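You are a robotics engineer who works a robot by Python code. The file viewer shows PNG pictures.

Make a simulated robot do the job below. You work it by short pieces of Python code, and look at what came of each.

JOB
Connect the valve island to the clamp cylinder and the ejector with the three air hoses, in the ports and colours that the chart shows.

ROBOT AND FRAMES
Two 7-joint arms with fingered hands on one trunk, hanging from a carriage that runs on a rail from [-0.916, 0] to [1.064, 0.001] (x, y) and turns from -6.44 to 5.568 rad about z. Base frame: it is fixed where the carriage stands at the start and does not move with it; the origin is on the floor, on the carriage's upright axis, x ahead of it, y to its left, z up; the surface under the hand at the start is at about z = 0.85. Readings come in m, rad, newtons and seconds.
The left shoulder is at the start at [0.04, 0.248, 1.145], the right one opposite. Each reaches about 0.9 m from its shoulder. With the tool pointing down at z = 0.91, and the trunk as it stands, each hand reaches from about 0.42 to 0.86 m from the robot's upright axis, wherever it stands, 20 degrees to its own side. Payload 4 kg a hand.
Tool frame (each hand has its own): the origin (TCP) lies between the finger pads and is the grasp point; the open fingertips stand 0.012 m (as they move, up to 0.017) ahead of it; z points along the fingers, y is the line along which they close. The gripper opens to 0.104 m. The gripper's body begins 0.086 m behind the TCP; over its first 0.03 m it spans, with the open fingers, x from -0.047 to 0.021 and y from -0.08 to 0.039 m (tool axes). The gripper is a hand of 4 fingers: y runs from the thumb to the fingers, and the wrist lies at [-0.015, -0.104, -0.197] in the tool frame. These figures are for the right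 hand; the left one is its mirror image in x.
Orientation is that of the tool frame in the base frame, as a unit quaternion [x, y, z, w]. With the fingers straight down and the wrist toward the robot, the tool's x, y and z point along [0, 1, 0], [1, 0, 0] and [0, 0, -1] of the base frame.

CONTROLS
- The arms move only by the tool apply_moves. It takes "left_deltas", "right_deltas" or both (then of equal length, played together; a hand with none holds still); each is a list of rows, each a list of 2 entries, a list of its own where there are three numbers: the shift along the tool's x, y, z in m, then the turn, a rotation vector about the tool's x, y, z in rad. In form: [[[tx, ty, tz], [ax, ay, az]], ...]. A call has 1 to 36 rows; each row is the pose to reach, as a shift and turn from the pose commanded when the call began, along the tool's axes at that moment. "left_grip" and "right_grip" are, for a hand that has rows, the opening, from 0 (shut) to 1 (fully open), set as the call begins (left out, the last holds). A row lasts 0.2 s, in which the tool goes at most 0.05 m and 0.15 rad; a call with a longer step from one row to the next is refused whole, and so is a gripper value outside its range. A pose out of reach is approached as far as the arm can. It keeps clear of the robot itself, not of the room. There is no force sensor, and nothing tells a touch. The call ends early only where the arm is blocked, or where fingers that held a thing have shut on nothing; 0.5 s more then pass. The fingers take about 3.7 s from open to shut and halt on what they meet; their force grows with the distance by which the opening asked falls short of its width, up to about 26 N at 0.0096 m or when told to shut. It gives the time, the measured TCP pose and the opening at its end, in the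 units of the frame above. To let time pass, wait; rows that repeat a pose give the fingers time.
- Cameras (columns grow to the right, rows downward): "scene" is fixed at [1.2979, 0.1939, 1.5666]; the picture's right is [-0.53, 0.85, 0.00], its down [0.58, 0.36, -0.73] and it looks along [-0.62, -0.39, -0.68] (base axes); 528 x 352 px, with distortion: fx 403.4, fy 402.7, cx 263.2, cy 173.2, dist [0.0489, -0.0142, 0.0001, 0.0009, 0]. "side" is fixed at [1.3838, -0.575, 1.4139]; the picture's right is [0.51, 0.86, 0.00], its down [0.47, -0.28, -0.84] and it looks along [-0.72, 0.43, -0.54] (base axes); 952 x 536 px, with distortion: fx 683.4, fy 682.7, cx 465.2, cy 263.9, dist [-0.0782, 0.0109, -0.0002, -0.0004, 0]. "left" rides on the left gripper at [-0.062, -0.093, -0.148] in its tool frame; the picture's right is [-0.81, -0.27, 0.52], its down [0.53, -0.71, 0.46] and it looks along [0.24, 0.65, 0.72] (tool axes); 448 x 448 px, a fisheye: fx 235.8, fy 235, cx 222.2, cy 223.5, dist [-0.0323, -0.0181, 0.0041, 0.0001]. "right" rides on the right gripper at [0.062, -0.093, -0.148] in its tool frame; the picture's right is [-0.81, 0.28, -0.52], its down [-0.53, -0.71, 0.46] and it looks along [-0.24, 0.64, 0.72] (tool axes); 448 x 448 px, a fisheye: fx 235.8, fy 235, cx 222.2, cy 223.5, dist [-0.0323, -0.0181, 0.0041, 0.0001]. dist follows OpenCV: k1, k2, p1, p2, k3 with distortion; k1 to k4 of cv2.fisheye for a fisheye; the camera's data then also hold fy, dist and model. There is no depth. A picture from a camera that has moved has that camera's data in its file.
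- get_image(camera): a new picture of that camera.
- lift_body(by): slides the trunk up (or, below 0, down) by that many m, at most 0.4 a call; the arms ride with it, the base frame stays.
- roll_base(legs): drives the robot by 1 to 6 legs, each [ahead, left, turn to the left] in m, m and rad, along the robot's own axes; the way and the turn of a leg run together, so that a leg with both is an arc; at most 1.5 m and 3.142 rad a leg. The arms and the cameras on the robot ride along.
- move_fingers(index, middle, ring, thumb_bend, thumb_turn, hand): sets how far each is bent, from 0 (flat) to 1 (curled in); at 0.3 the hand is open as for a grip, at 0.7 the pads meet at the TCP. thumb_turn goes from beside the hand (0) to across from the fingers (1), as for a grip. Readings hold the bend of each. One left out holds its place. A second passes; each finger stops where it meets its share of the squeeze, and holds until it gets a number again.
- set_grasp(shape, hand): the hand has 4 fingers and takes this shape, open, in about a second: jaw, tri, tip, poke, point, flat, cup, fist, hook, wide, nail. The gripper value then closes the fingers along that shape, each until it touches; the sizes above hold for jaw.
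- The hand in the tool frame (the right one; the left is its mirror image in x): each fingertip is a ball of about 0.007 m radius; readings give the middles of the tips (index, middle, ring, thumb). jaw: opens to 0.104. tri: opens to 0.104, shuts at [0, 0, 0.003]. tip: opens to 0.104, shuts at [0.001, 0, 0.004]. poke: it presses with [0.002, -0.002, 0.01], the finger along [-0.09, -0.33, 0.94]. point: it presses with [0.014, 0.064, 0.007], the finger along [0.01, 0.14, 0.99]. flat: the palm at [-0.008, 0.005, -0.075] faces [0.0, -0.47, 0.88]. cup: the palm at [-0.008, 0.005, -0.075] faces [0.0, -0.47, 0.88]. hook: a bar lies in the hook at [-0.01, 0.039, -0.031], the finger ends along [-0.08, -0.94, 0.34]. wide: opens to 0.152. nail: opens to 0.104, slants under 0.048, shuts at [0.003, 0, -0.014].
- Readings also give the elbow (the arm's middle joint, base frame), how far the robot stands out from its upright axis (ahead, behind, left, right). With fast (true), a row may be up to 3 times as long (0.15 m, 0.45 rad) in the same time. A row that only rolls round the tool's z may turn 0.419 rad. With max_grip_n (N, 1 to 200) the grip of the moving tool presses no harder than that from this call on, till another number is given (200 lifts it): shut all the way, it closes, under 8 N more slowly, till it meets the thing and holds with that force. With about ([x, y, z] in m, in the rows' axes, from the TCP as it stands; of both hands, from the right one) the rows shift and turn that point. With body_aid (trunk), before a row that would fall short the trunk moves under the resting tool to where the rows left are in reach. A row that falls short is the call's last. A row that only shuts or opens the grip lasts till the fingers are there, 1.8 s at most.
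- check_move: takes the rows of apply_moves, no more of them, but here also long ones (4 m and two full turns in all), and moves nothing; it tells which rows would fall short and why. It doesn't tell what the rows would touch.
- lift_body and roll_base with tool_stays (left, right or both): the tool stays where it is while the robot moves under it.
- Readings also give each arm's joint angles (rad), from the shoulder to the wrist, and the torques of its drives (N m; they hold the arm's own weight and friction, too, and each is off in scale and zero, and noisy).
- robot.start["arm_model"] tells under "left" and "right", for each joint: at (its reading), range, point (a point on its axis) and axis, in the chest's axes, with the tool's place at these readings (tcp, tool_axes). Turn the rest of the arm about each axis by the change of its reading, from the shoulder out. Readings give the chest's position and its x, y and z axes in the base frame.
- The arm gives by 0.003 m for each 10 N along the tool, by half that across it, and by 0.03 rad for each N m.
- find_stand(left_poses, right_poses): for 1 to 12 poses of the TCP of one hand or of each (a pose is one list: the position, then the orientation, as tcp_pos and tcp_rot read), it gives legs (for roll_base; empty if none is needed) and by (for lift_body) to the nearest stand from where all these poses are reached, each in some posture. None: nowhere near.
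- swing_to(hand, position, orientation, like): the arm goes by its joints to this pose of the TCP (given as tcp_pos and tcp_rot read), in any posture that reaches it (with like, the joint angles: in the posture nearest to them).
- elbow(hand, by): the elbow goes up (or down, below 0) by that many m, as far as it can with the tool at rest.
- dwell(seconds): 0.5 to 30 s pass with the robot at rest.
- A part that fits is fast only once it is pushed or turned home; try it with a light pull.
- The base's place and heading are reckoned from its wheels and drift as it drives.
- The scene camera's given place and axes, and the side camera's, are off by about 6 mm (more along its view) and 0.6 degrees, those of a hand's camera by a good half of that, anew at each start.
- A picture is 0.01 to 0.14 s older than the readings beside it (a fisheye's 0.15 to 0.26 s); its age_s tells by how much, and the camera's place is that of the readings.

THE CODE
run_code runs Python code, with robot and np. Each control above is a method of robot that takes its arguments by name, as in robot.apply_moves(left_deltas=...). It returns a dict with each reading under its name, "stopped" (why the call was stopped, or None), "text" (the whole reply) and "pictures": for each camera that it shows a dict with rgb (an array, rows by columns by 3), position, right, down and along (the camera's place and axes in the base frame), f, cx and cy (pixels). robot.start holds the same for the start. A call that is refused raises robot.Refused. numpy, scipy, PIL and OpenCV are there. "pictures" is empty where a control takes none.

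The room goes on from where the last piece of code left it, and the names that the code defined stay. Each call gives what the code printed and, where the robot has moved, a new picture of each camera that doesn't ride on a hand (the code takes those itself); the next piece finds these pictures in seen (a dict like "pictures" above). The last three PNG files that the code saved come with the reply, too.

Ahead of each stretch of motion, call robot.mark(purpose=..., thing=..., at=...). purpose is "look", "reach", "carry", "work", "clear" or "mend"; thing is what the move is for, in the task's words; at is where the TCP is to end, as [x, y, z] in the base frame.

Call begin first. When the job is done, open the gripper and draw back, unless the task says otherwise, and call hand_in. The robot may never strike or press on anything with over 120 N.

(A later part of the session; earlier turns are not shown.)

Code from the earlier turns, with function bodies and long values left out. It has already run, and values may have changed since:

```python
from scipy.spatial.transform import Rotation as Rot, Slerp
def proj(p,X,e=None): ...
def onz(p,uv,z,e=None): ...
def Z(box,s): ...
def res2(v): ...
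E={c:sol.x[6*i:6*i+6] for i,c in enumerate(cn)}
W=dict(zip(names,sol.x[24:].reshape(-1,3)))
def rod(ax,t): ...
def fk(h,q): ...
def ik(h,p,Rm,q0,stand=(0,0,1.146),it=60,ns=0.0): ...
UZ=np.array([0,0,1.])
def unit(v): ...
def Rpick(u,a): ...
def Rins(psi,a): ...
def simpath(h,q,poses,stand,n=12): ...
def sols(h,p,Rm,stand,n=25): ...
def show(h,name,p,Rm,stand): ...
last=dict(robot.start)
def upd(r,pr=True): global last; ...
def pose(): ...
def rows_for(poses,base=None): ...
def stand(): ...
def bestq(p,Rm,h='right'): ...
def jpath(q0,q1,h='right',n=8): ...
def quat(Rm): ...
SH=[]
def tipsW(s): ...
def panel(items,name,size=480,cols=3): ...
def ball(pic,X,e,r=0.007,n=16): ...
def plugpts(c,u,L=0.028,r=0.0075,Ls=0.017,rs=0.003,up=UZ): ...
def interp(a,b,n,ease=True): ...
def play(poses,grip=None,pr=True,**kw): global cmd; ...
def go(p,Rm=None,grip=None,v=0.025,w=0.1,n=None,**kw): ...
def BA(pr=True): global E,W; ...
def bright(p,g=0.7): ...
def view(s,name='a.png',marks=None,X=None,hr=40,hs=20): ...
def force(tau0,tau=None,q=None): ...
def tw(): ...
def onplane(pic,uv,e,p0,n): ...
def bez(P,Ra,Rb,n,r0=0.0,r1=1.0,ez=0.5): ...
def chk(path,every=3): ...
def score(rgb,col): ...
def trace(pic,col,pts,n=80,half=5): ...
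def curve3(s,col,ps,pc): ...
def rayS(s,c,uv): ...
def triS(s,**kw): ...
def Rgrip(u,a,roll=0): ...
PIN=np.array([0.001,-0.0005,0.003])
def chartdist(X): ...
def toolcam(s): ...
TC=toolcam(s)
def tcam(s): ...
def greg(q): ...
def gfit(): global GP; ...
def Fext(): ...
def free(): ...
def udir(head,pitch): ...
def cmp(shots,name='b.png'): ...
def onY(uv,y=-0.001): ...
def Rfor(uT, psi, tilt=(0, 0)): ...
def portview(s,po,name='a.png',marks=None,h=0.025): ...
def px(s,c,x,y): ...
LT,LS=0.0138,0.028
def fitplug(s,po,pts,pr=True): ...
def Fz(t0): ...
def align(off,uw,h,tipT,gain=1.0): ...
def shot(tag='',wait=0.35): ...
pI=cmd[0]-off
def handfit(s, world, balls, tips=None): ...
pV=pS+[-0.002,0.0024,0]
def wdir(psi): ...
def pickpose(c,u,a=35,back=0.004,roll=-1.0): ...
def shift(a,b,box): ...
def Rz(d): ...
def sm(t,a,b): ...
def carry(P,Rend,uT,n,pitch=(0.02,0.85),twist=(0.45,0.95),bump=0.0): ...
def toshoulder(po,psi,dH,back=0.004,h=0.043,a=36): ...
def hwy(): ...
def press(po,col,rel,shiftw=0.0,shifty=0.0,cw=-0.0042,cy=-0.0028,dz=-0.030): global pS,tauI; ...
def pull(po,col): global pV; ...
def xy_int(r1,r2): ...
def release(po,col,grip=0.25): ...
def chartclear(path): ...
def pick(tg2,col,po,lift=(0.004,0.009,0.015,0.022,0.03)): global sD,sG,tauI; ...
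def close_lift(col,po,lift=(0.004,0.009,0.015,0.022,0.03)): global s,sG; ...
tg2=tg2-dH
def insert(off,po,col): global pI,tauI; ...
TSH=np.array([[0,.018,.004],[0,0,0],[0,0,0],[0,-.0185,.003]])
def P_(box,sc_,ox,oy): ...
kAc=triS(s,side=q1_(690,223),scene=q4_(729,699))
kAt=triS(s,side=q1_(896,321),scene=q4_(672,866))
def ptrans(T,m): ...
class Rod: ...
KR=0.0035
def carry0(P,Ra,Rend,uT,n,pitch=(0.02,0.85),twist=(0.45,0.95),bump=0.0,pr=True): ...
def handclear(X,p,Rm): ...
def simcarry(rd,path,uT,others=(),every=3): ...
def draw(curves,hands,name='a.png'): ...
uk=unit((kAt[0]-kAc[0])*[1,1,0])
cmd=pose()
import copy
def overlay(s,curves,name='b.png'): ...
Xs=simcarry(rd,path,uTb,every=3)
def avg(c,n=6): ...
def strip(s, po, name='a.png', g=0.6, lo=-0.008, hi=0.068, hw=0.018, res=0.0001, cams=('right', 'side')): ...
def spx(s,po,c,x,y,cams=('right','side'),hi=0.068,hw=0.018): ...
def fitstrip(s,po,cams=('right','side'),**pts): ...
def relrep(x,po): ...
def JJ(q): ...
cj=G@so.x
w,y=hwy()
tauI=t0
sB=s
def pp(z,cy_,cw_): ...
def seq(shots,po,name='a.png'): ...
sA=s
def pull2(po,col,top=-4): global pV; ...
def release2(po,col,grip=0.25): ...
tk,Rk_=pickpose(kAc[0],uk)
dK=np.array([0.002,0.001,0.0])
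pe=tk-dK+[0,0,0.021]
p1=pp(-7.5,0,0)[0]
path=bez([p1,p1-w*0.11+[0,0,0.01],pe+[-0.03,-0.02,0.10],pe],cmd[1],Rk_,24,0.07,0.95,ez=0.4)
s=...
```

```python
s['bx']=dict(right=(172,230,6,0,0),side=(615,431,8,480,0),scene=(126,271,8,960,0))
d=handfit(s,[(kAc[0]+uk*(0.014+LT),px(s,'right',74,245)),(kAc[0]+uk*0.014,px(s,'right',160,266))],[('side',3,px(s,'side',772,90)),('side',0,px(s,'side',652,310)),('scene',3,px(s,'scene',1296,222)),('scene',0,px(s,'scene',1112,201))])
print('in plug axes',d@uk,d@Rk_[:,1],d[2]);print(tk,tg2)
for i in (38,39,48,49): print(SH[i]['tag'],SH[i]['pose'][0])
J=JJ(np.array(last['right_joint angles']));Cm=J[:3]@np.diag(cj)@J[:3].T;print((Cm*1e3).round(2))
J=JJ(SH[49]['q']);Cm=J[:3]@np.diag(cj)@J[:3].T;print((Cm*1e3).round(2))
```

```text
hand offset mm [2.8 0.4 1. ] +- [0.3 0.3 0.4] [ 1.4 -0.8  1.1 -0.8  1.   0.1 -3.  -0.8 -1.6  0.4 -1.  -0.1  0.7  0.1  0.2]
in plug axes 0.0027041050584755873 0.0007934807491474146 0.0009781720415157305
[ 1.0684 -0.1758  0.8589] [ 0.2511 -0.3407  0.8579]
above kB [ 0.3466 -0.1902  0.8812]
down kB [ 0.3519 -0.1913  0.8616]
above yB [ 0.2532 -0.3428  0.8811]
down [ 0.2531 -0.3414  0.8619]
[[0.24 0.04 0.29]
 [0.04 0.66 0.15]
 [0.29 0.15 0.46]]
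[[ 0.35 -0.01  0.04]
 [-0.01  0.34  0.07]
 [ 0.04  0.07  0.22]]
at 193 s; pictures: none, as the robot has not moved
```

```python
tg2=tk-d+[-0.0008,-0.0003,-0.0005]
ok=pick(tg2,'black','p5');print(ok)
```

```text
t 194.0 stopped None pos [1.0689, -0.1777, 0.8614] open 0.0263 bend [0.59, 0.93, 0.95, 0.6, 1.0]
 tips [[0.0002, 0.0211, 0.0034], [-0.0089, -0.0037, -0.0464], [-0.0249, -0.0076, -0.0551], [0.0018, -0.0208, 0.0028]] 
 q [0.37, 0.127, -0.648, 0.998, -0.595, -0.899, 2.292] elb [0.6141, -0.2711, 1.15] tau [9.03, -0.89, 1.23, 3.65, -0.07, -0.18, -0.23]
 err [ 0.0041 -0.0011  0.004 ] [ 0.0043 -0.0045  0.0002] chest [0.4349, 0.0019, 1.4455]
[0.2 0.  6.9] [[ 1.0797 -0.196   0.8591]
 [ 1.063  -0.1575  0.8598]]
t 195.5 stopped None pos [1.0689, -0.1784, 0.862] open 0.0067 bend [0.66, 0.96, 0.99, 0.67, 1.0]
 tips [[0.0011, 0.0103, 0.0034], [-0.0092, -0.0035, -0.0523], [-0.0244, -0.0066, -0.0608], [0.0024, -0.0132, 0.003]] 
 q [0.372, 0.124, -0.649, 0.991, -0.604, -0.899, 2.299] elb [0.6152, -0.2743, 1.1535] tau [9.49, -1.02, 1.03, 3.16, 0.19, -0.23, -0.2]
 err [ 0.0041 -0.0018  0.0046] [ 0.0009 -0.0098  0.0011] chest [0.4352, 0.002, 1.4454]
t 197.0 stopped None pos [1.0654, -0.178, 0.8879] open 0.0044 bend [0.65, 1.0, 1.0, 0.68, 1.0]
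 tips [[0.0014, 0.0112, 0.005], [-0.0076, -0.0024, -0.0587], [-0.0243, -0.0044, -0.0665], [0.0016, -0.0136, 0.0037]] 
 q [0.339, 0.154, -0.627, 1.127, -0.555, -0.972, 2.213] elb [0.6059, -0.2796, 1.1492] tau [13.09, -0.6, 2.68, 6.88, -0.7, 0.12, -0.08]
 err [ 0.0006 -0.0014  0.0005] [-0.0004 -0.0011 -0.0012] chest [0.4347, 0.0021, 1.4454]
panel 0 box (163, 222) scale 6
panel 1 box (163, 222) scale 6
panel 2 box (163, 222) scale 6
panel 0 box (178, 225) scale 6
panel 1 box (622, 429) scale 12
panel 2 box (136, 274) scale 12
True
at 197 s; pictures: scene, side, a.png, b.png
```

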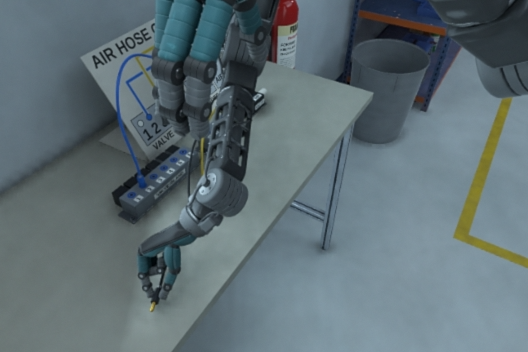

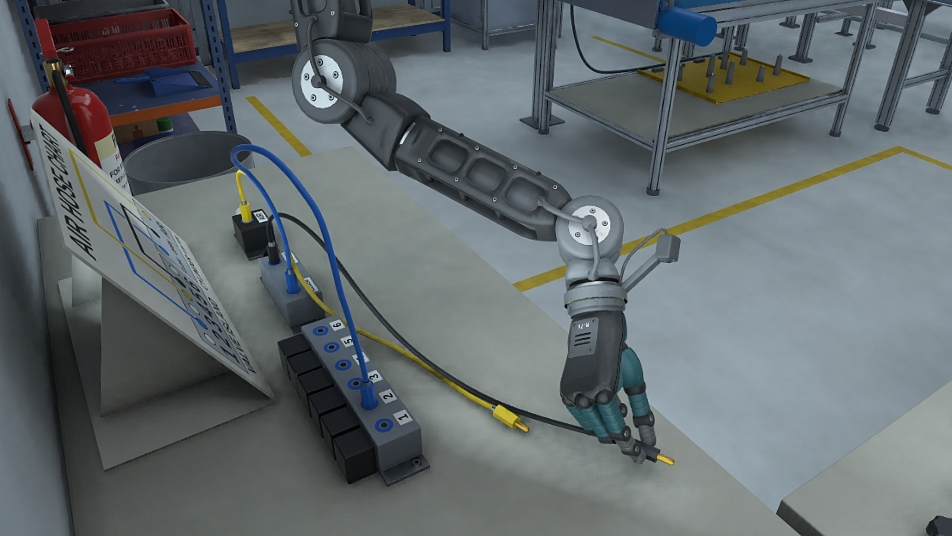

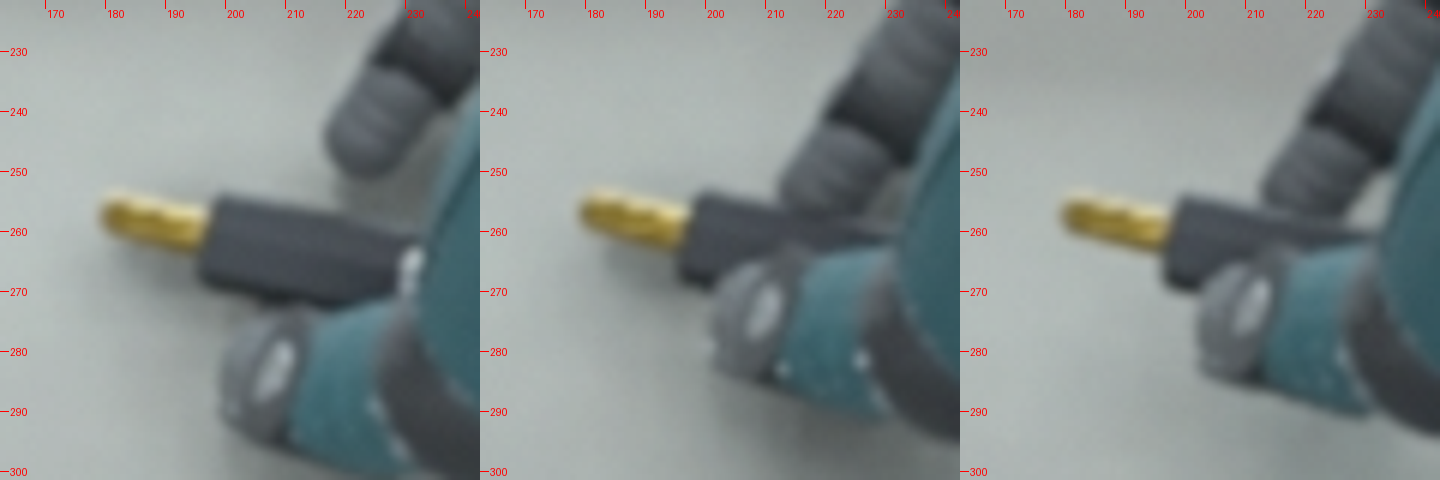

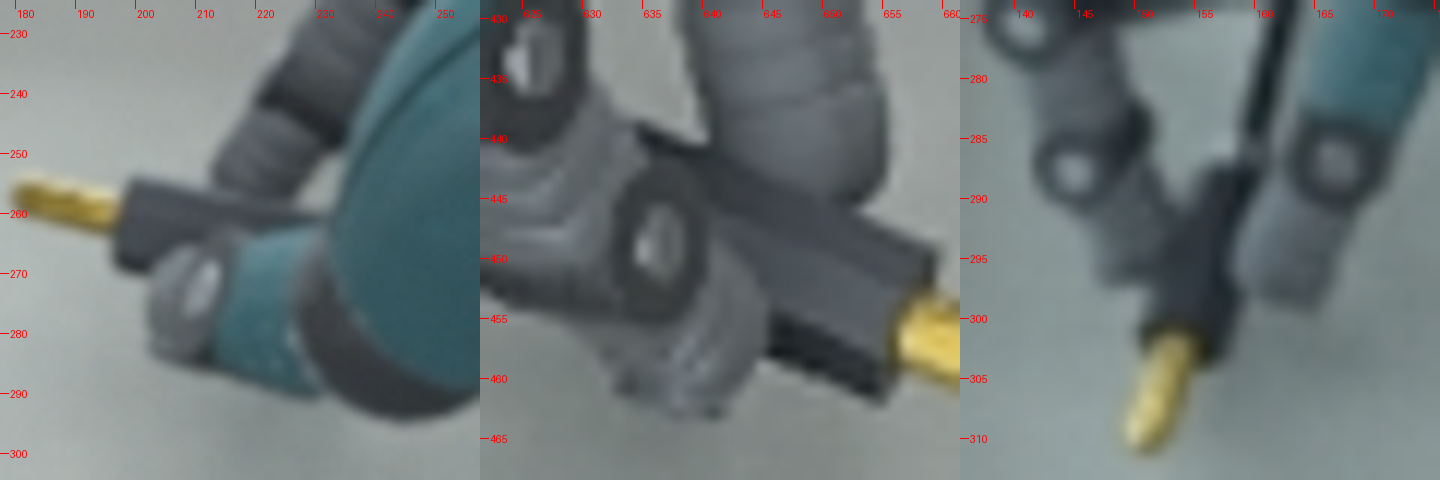

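```python
x0=W['open']+[0,0,0.033]
uTk=unit([np.cos(np.radians(34)),-0.02,np.sin(np.radians(34))]);tipT=PIN+uTk*(0.002+0.014+LT)+[0,0,0.001];print(tipT,proj(TC,tipT,E['right']))
pts=np.array([x0,[0.575,-0.385,0.99],[0.64,-0.365,1.0],[0.75,-0.32,0.93],[0.87,-0.27,0.87],[0.97,-0.22,0.87],cmd[0]+cmd[1]@(PIN-uTk*0.014)])
rd0=Rod(x0,pts,k=KR);X0=simcarry(rd0,[cmd],uTk,every=1)[-1];XB=Xs[-1];overlay(s,[X0,XB])
res=[]
for psi,bump,P1,P2,tws in ((94,0,[-0.02,-0.02,0.12],[0.06,0.10,0.13],(0.25,0.92)),(94,-15,[-0.02,-0.02,0.12],[0.06,0.10,0.13],(0.25,0.92)),(94,0,[-0.03,-0.01,0.12],[0.03,0.10,0.12],(0.05,0.9))):
    R2=Rfor(uTk,psi);tgt=W['p5']+[0,0,0.014]-R2@tipT-[0.0015,0.0015,0.0]
    path=carry([cmd[0],cmd[0]+P1,tgt+P2,tgt],R2,uTk,30,pitch=(0.02,0.85),twist=tws,bump=bump)
    rd=copy.deepcopy(rd0);print(psi,bump);Xs_=simcarry(rd,path,uTk,others=[XB],every=3);res.append((path,Xs_))
    print('hose-hose',[float(round(np.linalg.norm(X[:,None]-XB[None],axis=2).min(),3)) for X in Xs_[::3]])
path,Xs_=res[0]
draw([(X,'gray',1) for X in Xs_[::3]]+[(XB,'blue',3),(Xs_[-1],'black',3)],[path[17],path[-1]])
```

```text
[ 0.0257 -0.0011  0.0207] [[181.659  256.9097]]
0 [ 1.065 -0.177  0.887] apex [ 0.627 -0.367  1.004] piv -3 lat 0 tw 0.0 clr 0.017/4 []
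twist 58.23610903313035
94 0
2 [ 1.059 -0.181  0.909] apex [ 0.641 -0.374  1.016] piv -5 lat 1 tw -0.3 clr 0.018/4 ['0.190/3']
5 [ 1.044 -0.19   0.937] apex [ 0.669 -0.396  1.034] piv -5 lat 3 tw -0.8 clr 0.018/4 ['0.184/3']
8 [ 1.018 -0.205  0.966] apex [ 0.689 -0.415  1.062] piv -4 lat 4 tw -0.8 clr 0.017/4 ['0.171/3']
11 [ 0.98  -0.226  0.992] apex [ 0.743 -0.425  1.095] piv -4 lat 4 tw -0.8 clr 0.016/4 ['0.151/3']
14 [ 0.933 -0.253  1.01 ] apex [ 0.772 -0.43   1.127] piv -4 lat 3 tw -0.8 clr 0.016/4 ['0.125/4']
17 [ 0.884 -0.283  1.015] apex [ 0.763 -0.442  1.153] piv -5 lat 3 tw -1.0 clr 0.016/4 ['0.098/4']
20 [ 0.84  -0.315  1.007] apex [ 0.738 -0.451  1.172] piv -4 lat 2 tw -1.3 clr 0.016/4 ['0.080/3']
23 [ 0.806 -0.345  0.989] apex [ 0.699 -0.449  1.185] piv -3 lat 1 tw -1.7 clr 0.015/4 ['0.073/3']
26 [ 0.783 -0.37   0.966] apex [ 0.669 -0.44   1.188] piv -1 lat 2 tw -2.2 clr 0.013/4 ['0.073/3']
29 [ 0.77  -0.388  0.944] apex [ 0.672 -0.44   1.182] piv -0 lat 3 tw -2.5 clr 0.013/4 ['0.072/3']
hose-hose [0.03, 0.021, 0.011, 0.012, 0.02, 0.028, 0.021, 0.012, 0.008, 0.006]
twist 58.23610903313035
94 -15
2 [ 1.059 -0.181  0.909] apex [ 0.639 -0.372  1.017] piv -5 lat 1 tw -0.3 clr 0.018/4 ['0.191/3']
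5 [ 1.044 -0.19   0.937] apex [ 0.662 -0.385  1.043] piv -4 lat 3 tw -0.5 clr 0.018/4 ['0.185/3']
8 [ 1.018 -0.205  0.966] apex [ 0.656 -0.289  1.077] piv -3 lat -3 tw 0.9 clr 0.017/4 ['0.171/3']
11 [ 0.98  -0.226  0.992] apex [ 0.7   -0.33   1.131] piv -1 lat -0 tw 0.2 clr 0.015/4 ['0.149/3']
14 [ 0.933 -0.253  1.01 ] apex [ 0.732 -0.397  1.153] piv -2 lat 3 tw -0.3 clr 0.015/4 ['0.123/3']
17 [ 0.884 -0.283  1.015] apex [ 0.734 -0.431  1.167] piv -3 lat 3 tw -0.7 clr 0.015/4 ['0.096/3']
20 [ 0.84  -0.315  1.007] apex [ 0.716 -0.452  1.176] piv -4 lat 2 tw -1.1 clr 0.015/4 ['0.076/3']
23 [ 0.806 -0.345  0.989] apex [ 0.698 -0.447  1.186] piv -3 lat 1 tw -1.7 clr 0.015/4 ['0.071/3']
26 [ 0.783 -0.37   0.966] apex [ 0.669 -0.439  1.188] piv -1 lat 2 tw -2.2 clr 0.013/4 ['0.073/3']
29 [ 0.77  -0.388  0.944] apex [ 0.672 -0.44   1.182] piv -0 lat 3 tw -2.5 clr 0.013/4 ['0.072/3']
hose-hose [0.03, 0.023, 0.026, 0.072, 0.041, 0.005, 0.01, 0.009, 0.009, 0.006]
twist 58.23610903313035
94 0
2 [ 1.057 -0.179  0.909] apex [ 0.641 -0.377  1.015] piv -5 lat 1 tw -0.4 clr 0.018/4 ['0.190/3']
5 [ 1.039 -0.187  0.936] apex [ 0.654 -0.401  1.028] piv -5 lat 3 tw -0.9 clr 0.018/4 ['0.183/3']
8 [ 1.009 -0.2    0.965] apex [ 0.677 -0.426  1.047] piv -5 lat 4 tw -1.1 clr 0.018/4 ['0.170/3']
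11 [ 0.967 -0.221  0.989] apex [ 0.733 -0.448  1.076] piv -5 lat 4 tw -1.1 clr 0.017/4 ['0.151/3']
14 [ 0.918 -0.249  1.006] apex [ 0.779 -0.447  1.113] piv -5 lat 3 tw -1.0 clr 0.017/4 ['0.123/4']
17 [ 0.868 -0.281  1.011] apex [ 0.766 -0.453  1.145] piv -5 lat 3 tw -1.1 clr 0.017/4 ['0.100/4']
20 [ 0.826 -0.314  1.003] apex [ 0.737 -0.458  1.167] piv -4 lat 2 tw -1.4 clr 0.016/4 ['0.087/3']
23 [ 0.796 -0.344  0.986] apex [ 0.697 -0.454  1.183] piv -3 lat 2 tw -1.8 clr 0.015/4 ['0.081/3']
26 [ 0.778 -0.37   0.965] apex [ 0.668 -0.442  1.187] piv -1 lat 2 tw -2.2 clr 0.013/4 ['0.078/3']
29 [ 0.77  -0.388  0.944] apex [ 0.672 -0.44   1.182] piv -0 lat 3 tw -2.5 clr 0.013/4 ['0.072/3']
hose-hose [0.03, 0.018, 0.006, 0.019, 0.025, 0.025, 0.027, 0.017, 0.006, 0.007]
at 197 s; pictures: b.png, a.png
```

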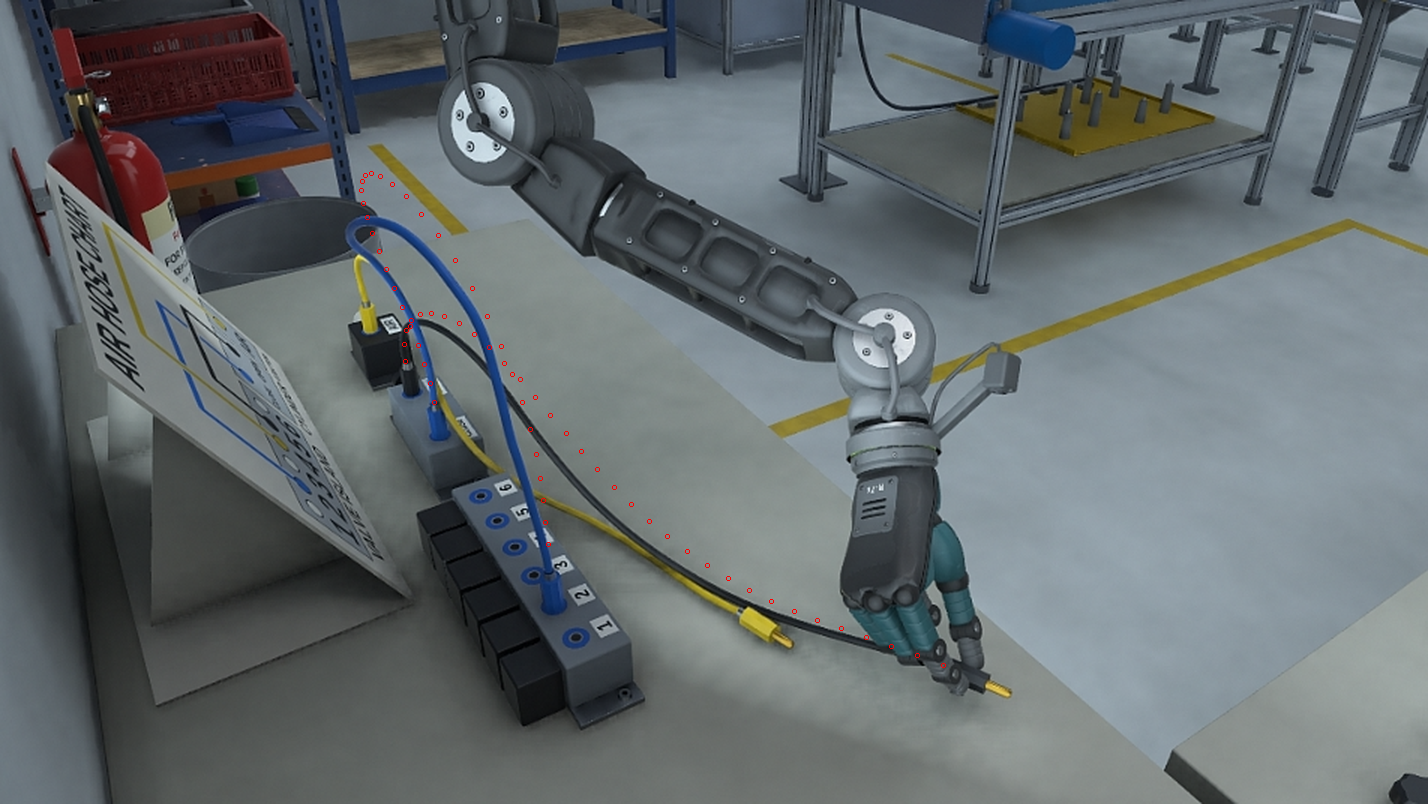

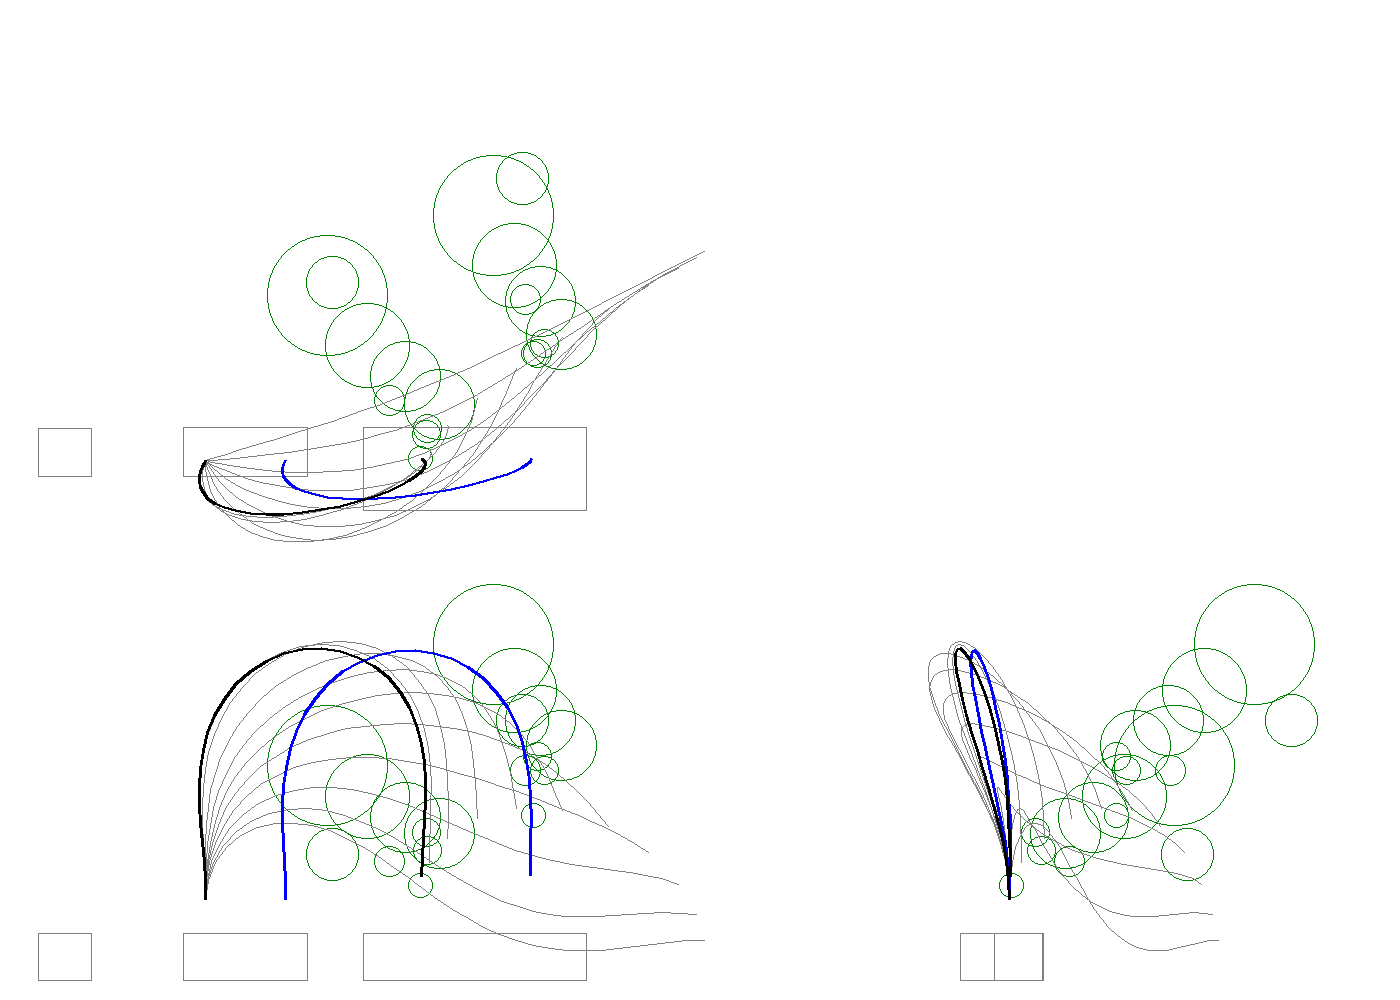

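```python
psi=94;R2=Rfor(uTk,psi);tgt=W['p5']+[0,0,0.014]-R2@tipT-[0.001,0.0015,0.0]
path=carry([cmd[0],cmd[0]+[-0.02,-0.02,0.12],tgt+[0.06,0.10,0.13],tgt],R2,uTk,30,pitch=(0.02,0.85),twist=(0.25,0.92),bump=-5)
robot.mark(purpose='carry',thing='black hose plug to port 5 of the valve island',at=tgt.round(3).tolist())
sL=s
if chk(path,0):
    play(path,grip=0.0);free()
    s=shot('hover');strip(s,'p5');cmp([sL,s],'b.png')
```

```text
twist 58.23610903313035
max step 0.01944733316054765 0.10434647126297614
every row is in reach
t 203.6 stopped None pos [0.7715, -0.39, 0.9437] open 0.0048 bend [0.65, 1.0, 1.0, 0.67, 1.0]
 tips [[0.0014, 0.0112, 0.005], [-0.0076, -0.0024, -0.0587], [-0.0243, -0.0044, -0.0665], [0.0031, -0.0136, 0.0036]] 
 q [0.162, 0.93, -1.183, 1.944, -0.466, -1.733, 0.969] elb [0.52, -0.4909, 1.2322] tau [5.72, 7.21, 3.96, 5.06, -0.75, -0.36, 0.1]
 err [ 0.0005 -0.0016 -0.0005] [-0.0014  0.0033 -0.0055] chest [0.4347, 0.0021, 1.4454]
panel 0 box (163, 222) scale 6
panel 1 box (163, 222) scale 6
at 204 s; pictures: scene, side, a.png, b.png
```

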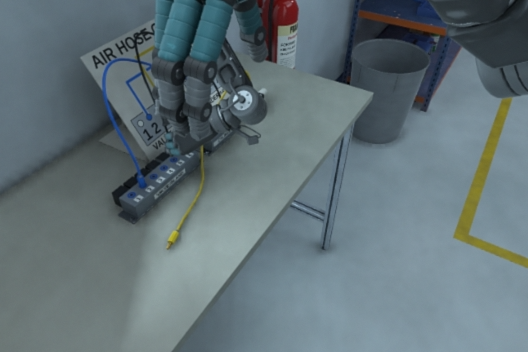

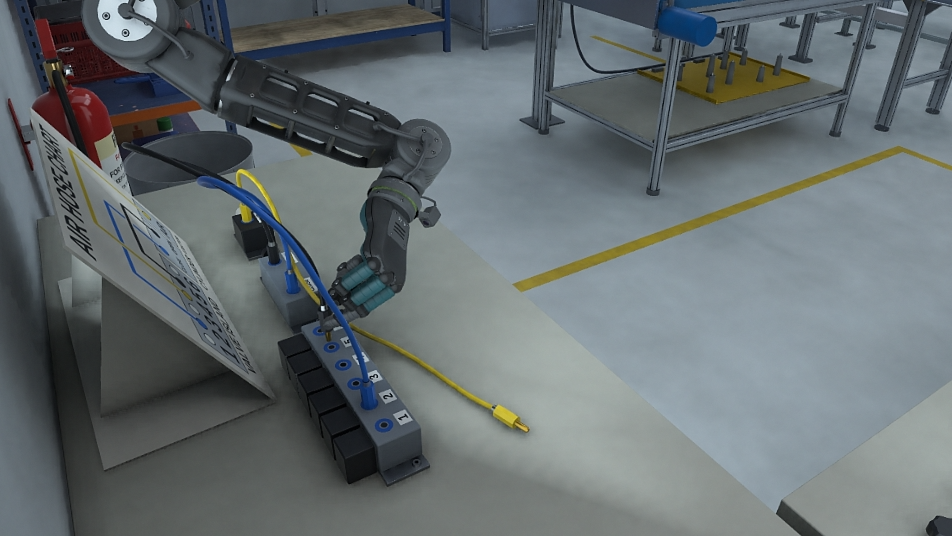

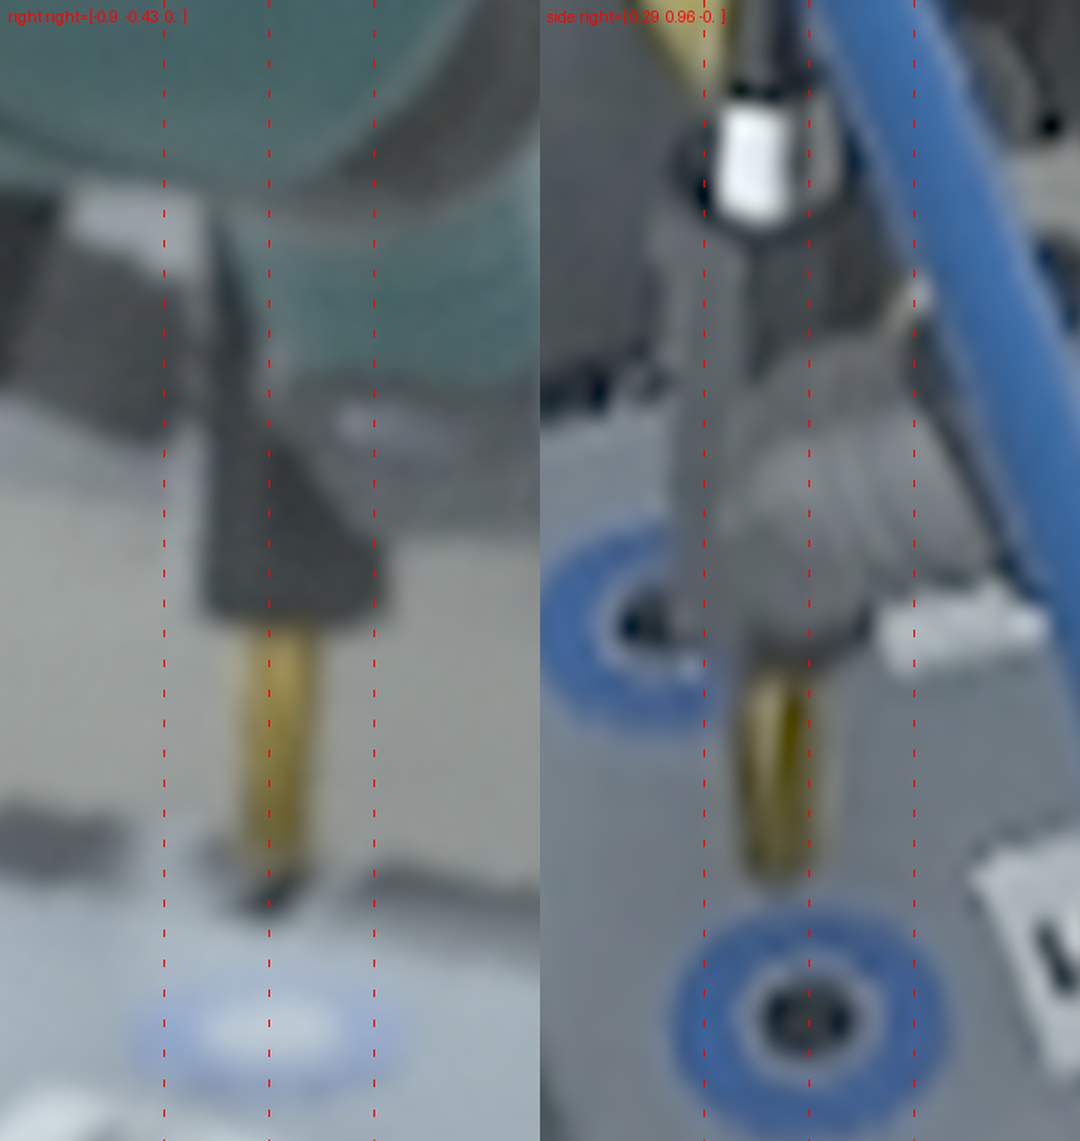

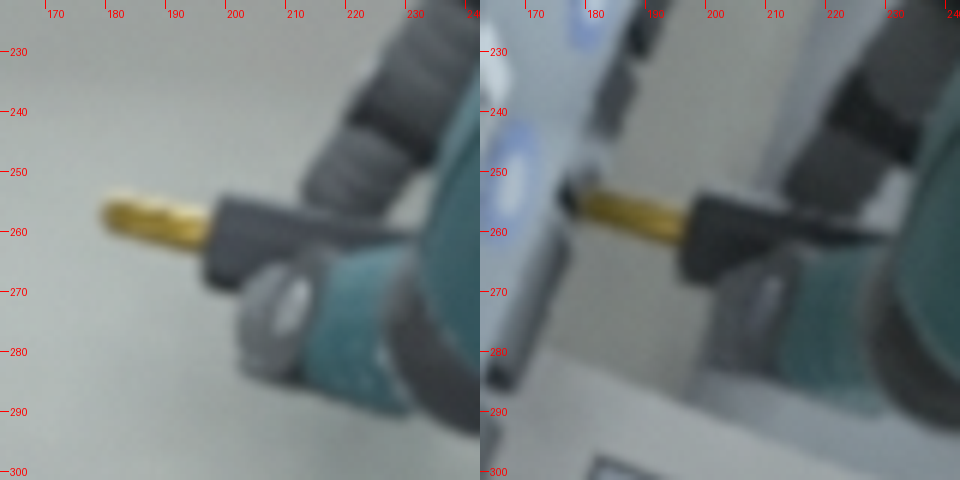

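```python
off,uw=fitstrip(s,'p5',right=dict(port=(270,1030),tip=(273,845),front=(285,612)),side=dict(port=(809,1020),tip=(781,835),front=(779,590),rear=(774,185)))
pn,Rn=align(off,uw,0.007,tipT,0.85)
go(pn,Rn,n=4);shp=s['shn'];s=shot('al');s['sh']=shp;strip(s,'p5')
```

```text
tip ball offset mm [ 0.45 -1.85 13.16] +- [0.29 0.28 0.29] lean deg [3.4 0. ] +- [1.4 0.7] res [ 2.8 -0.5 -0.9 -0.6  0.1 -0.8 -2.6 -0.3  0.2  0.   0.3  0. ]
t 205.3 stopped None pos [0.7727, -0.3879, 0.9378] open 0.0073 bend [0.67, 1.0, 1.0, 0.66, 1.0]
 tips [[0.0005, 0.0091, 0.0043], [-0.0076, -0.0024, -0.0587], [-0.0243, -0.0044, -0.0665], [0.0022, -0.0135, 0.0033]] 
 q [0.192, 0.918, -1.201, 1.922, -0.419, -1.726, 0.946] elb [0.5265, -0.4895, 1.2316] tau [6.57, 6.36, 4.42, 4.83, -0.75, -0.38, 0.02]
 err [ 0.0005 -0.0013 -0.0001] [ 0.0016 -0.0039 -0.006 ] chest [0.4347, 0.0022, 1.4458]
at 206 s; pictures: scene, side, a.png
```

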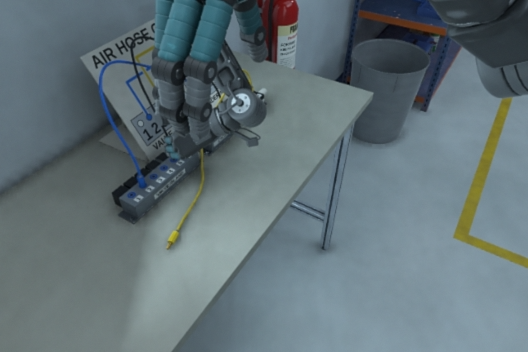

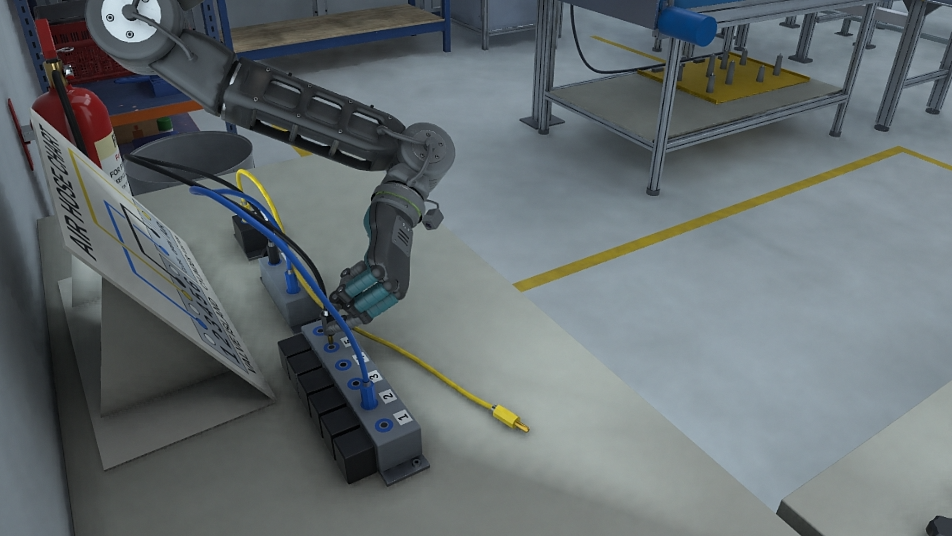

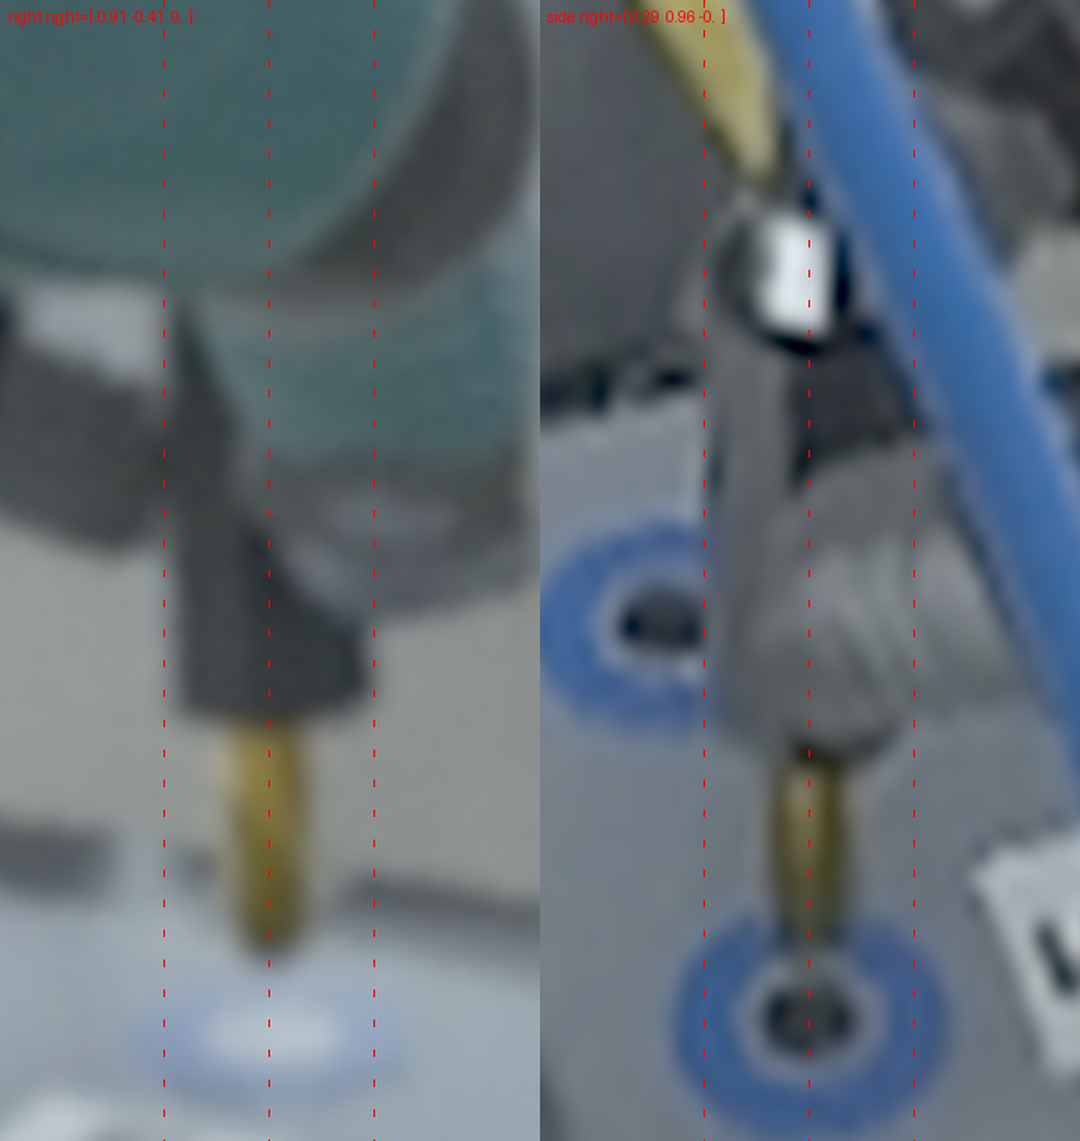

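```python
off,uw=fitstrip(s,'p5',right=dict(port=(272,1037),tip=(267,927),front=(267,705)),side=dict(port=(809,1020),tip=(811,922),front=(812,690),rear=(814,295)))
def give():
    J=JJ(np.array(last['right_joint angles']));Cm=J[:3]@np.diag(cj)@J[:3].T;return Cm[:,2]
def insert2(off,po,col):
    global tauI,pI
    robot.mark(purpose='work',thing='push the %s plug into %s'%(col,po),at=(cmd[0]-off+[0,0,-0.0145]).round(3).tolist())
    tauI=np.array(last['right_joint torques']);pI=cmd[0]-off*[0.7,0.7,1];g=give()*[1,1,0]
    play([(pI+[0,0,z]-g*F,cmd[1]) for z,F in ((0.005,0),(0.002,0),(-0.001,0),(-0.005,1),(-0.009,2),(-0.012,5),(-0.0145,8))]);print(Fz(tauI))
w,y=hwy();g=give()*1e3;print(g@w,g@y,g[2])
insert2(off,'port 5','black')
shp=s['shn'];s=shot('ins');s['sh']=shp;strip(s,'p5')
```

```text
tip ball offset mm [0.34 0.03 7.66] +- [0.3  0.28 0.3 ] lean deg [-0.2 -0.2] +- [1.4 0.7] res [ 0.7 -0.  -1.1  0.3  1.2  0.1 -1.1  0.   0.8  0.1 -0.  -0. ]
0.02969525660694876 0.20662435500301374 0.27977069353190503
t 207.6 stopped None pos [0.7731, -0.3868, 0.9191] open 0.0056 bend [0.66, 1.0, 1.0, 0.67, 1.0]
 tips [[0.0005, 0.0091, 0.0043], [-0.0076, -0.0024, -0.0587], [-0.0243, -0.0044, -0.0665], [0.0025, -0.013, 0.0026]] 
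 q [0.183, 0.881, -1.21, 1.857, -0.443, -1.702, 0.969] elb [0.5259, -0.4793, 1.2207] tau [3.5, 6.47, 2.46, 4.09, 0.42, 0.38, 0.25]
 err [ 0.0028 -0.0006  0.0033] [-0.0005 -0.0082 -0.0053] chest [0.4349, 0.0019, 1.4458]
[1.  0.1 7.4]
at 208 s; pictures: scene, side, a.png
```

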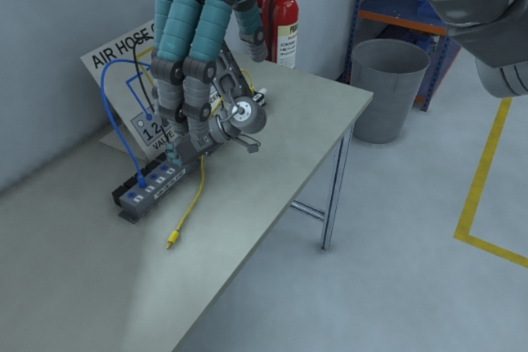

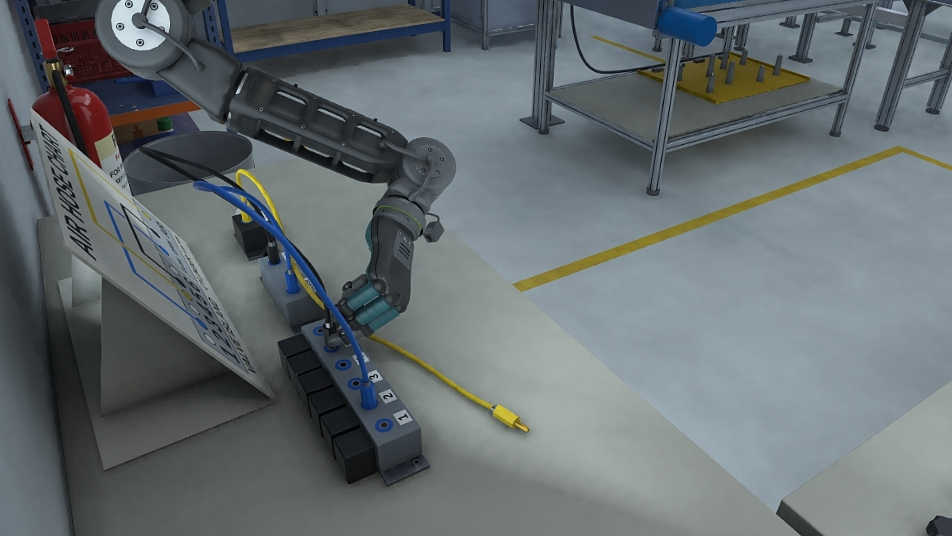

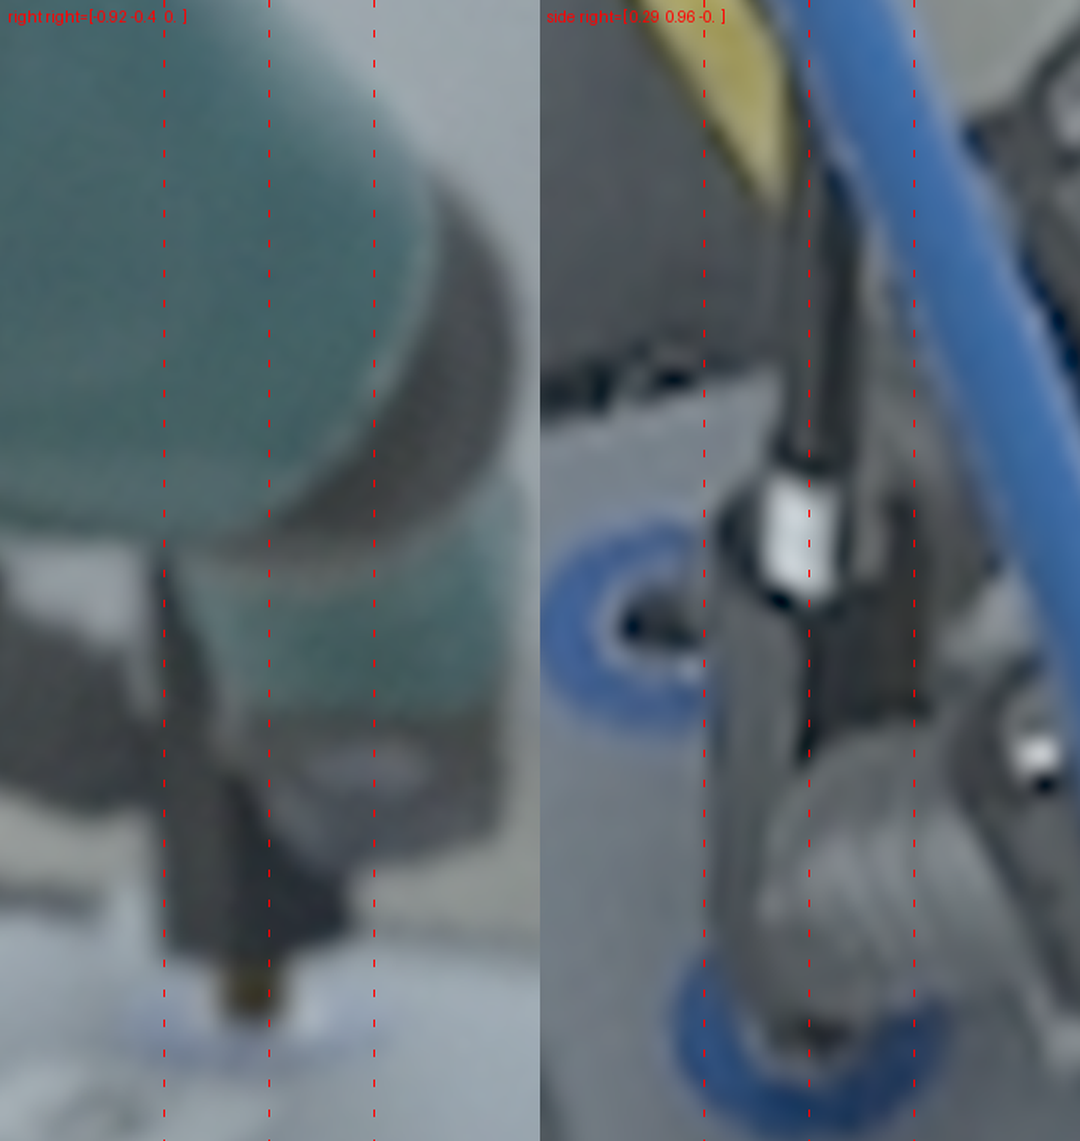

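```python
dH=np.array([0.0012,0.0003,0.0005])
toshoulder('p5',94,dH,h=0.0425)
s=shot('sh');portview(s,'p5',h=0.03,marks=np.r_[[W['p5']],cmd[0]+dH+TSH[[0,3]]@cmd[1].T]);relrep(s,'p5')
```

```text
max step 0.005731139395018284 0.028804434235500182
every row is in reach
t 209.4 stopped None pos [0.773, -0.3877, 0.9412] open 0.0187 bend [0.6, 0.93, 0.95, 0.63, 1.0]
 tips [[0.0006, 0.0177, 0.0051], [-0.0085, -0.0045, -0.0469], [-0.0247, -0.0068, -0.0556], [0.0003, -0.0177, 0.0029]] 
 q [0.161, 0.925, -1.18, 1.939, -0.473, -1.738, 1.038] elb [0.5186, -0.4891, 1.2332] tau [5.61, 6.39, 4.24, 4.92, -0.75, -0.44, 0.07]
 err [ 0.0018  0.0001 -0.001 ] [-0.      0.0011 -0.005 ] chest [0.4347, 0.0021, 1.4458]
panel 0 box (157, 218) scale 8
panel 1 box (304, 303) scale 15
panel 2 box (156, 135) scale 24
tcp [-2.1  1.5 43.9] idx [ 2.6 19.2 41.7] th [ -0.8 -16.1  40.8]
at 209 s; pictures: scene, side, a.png
```

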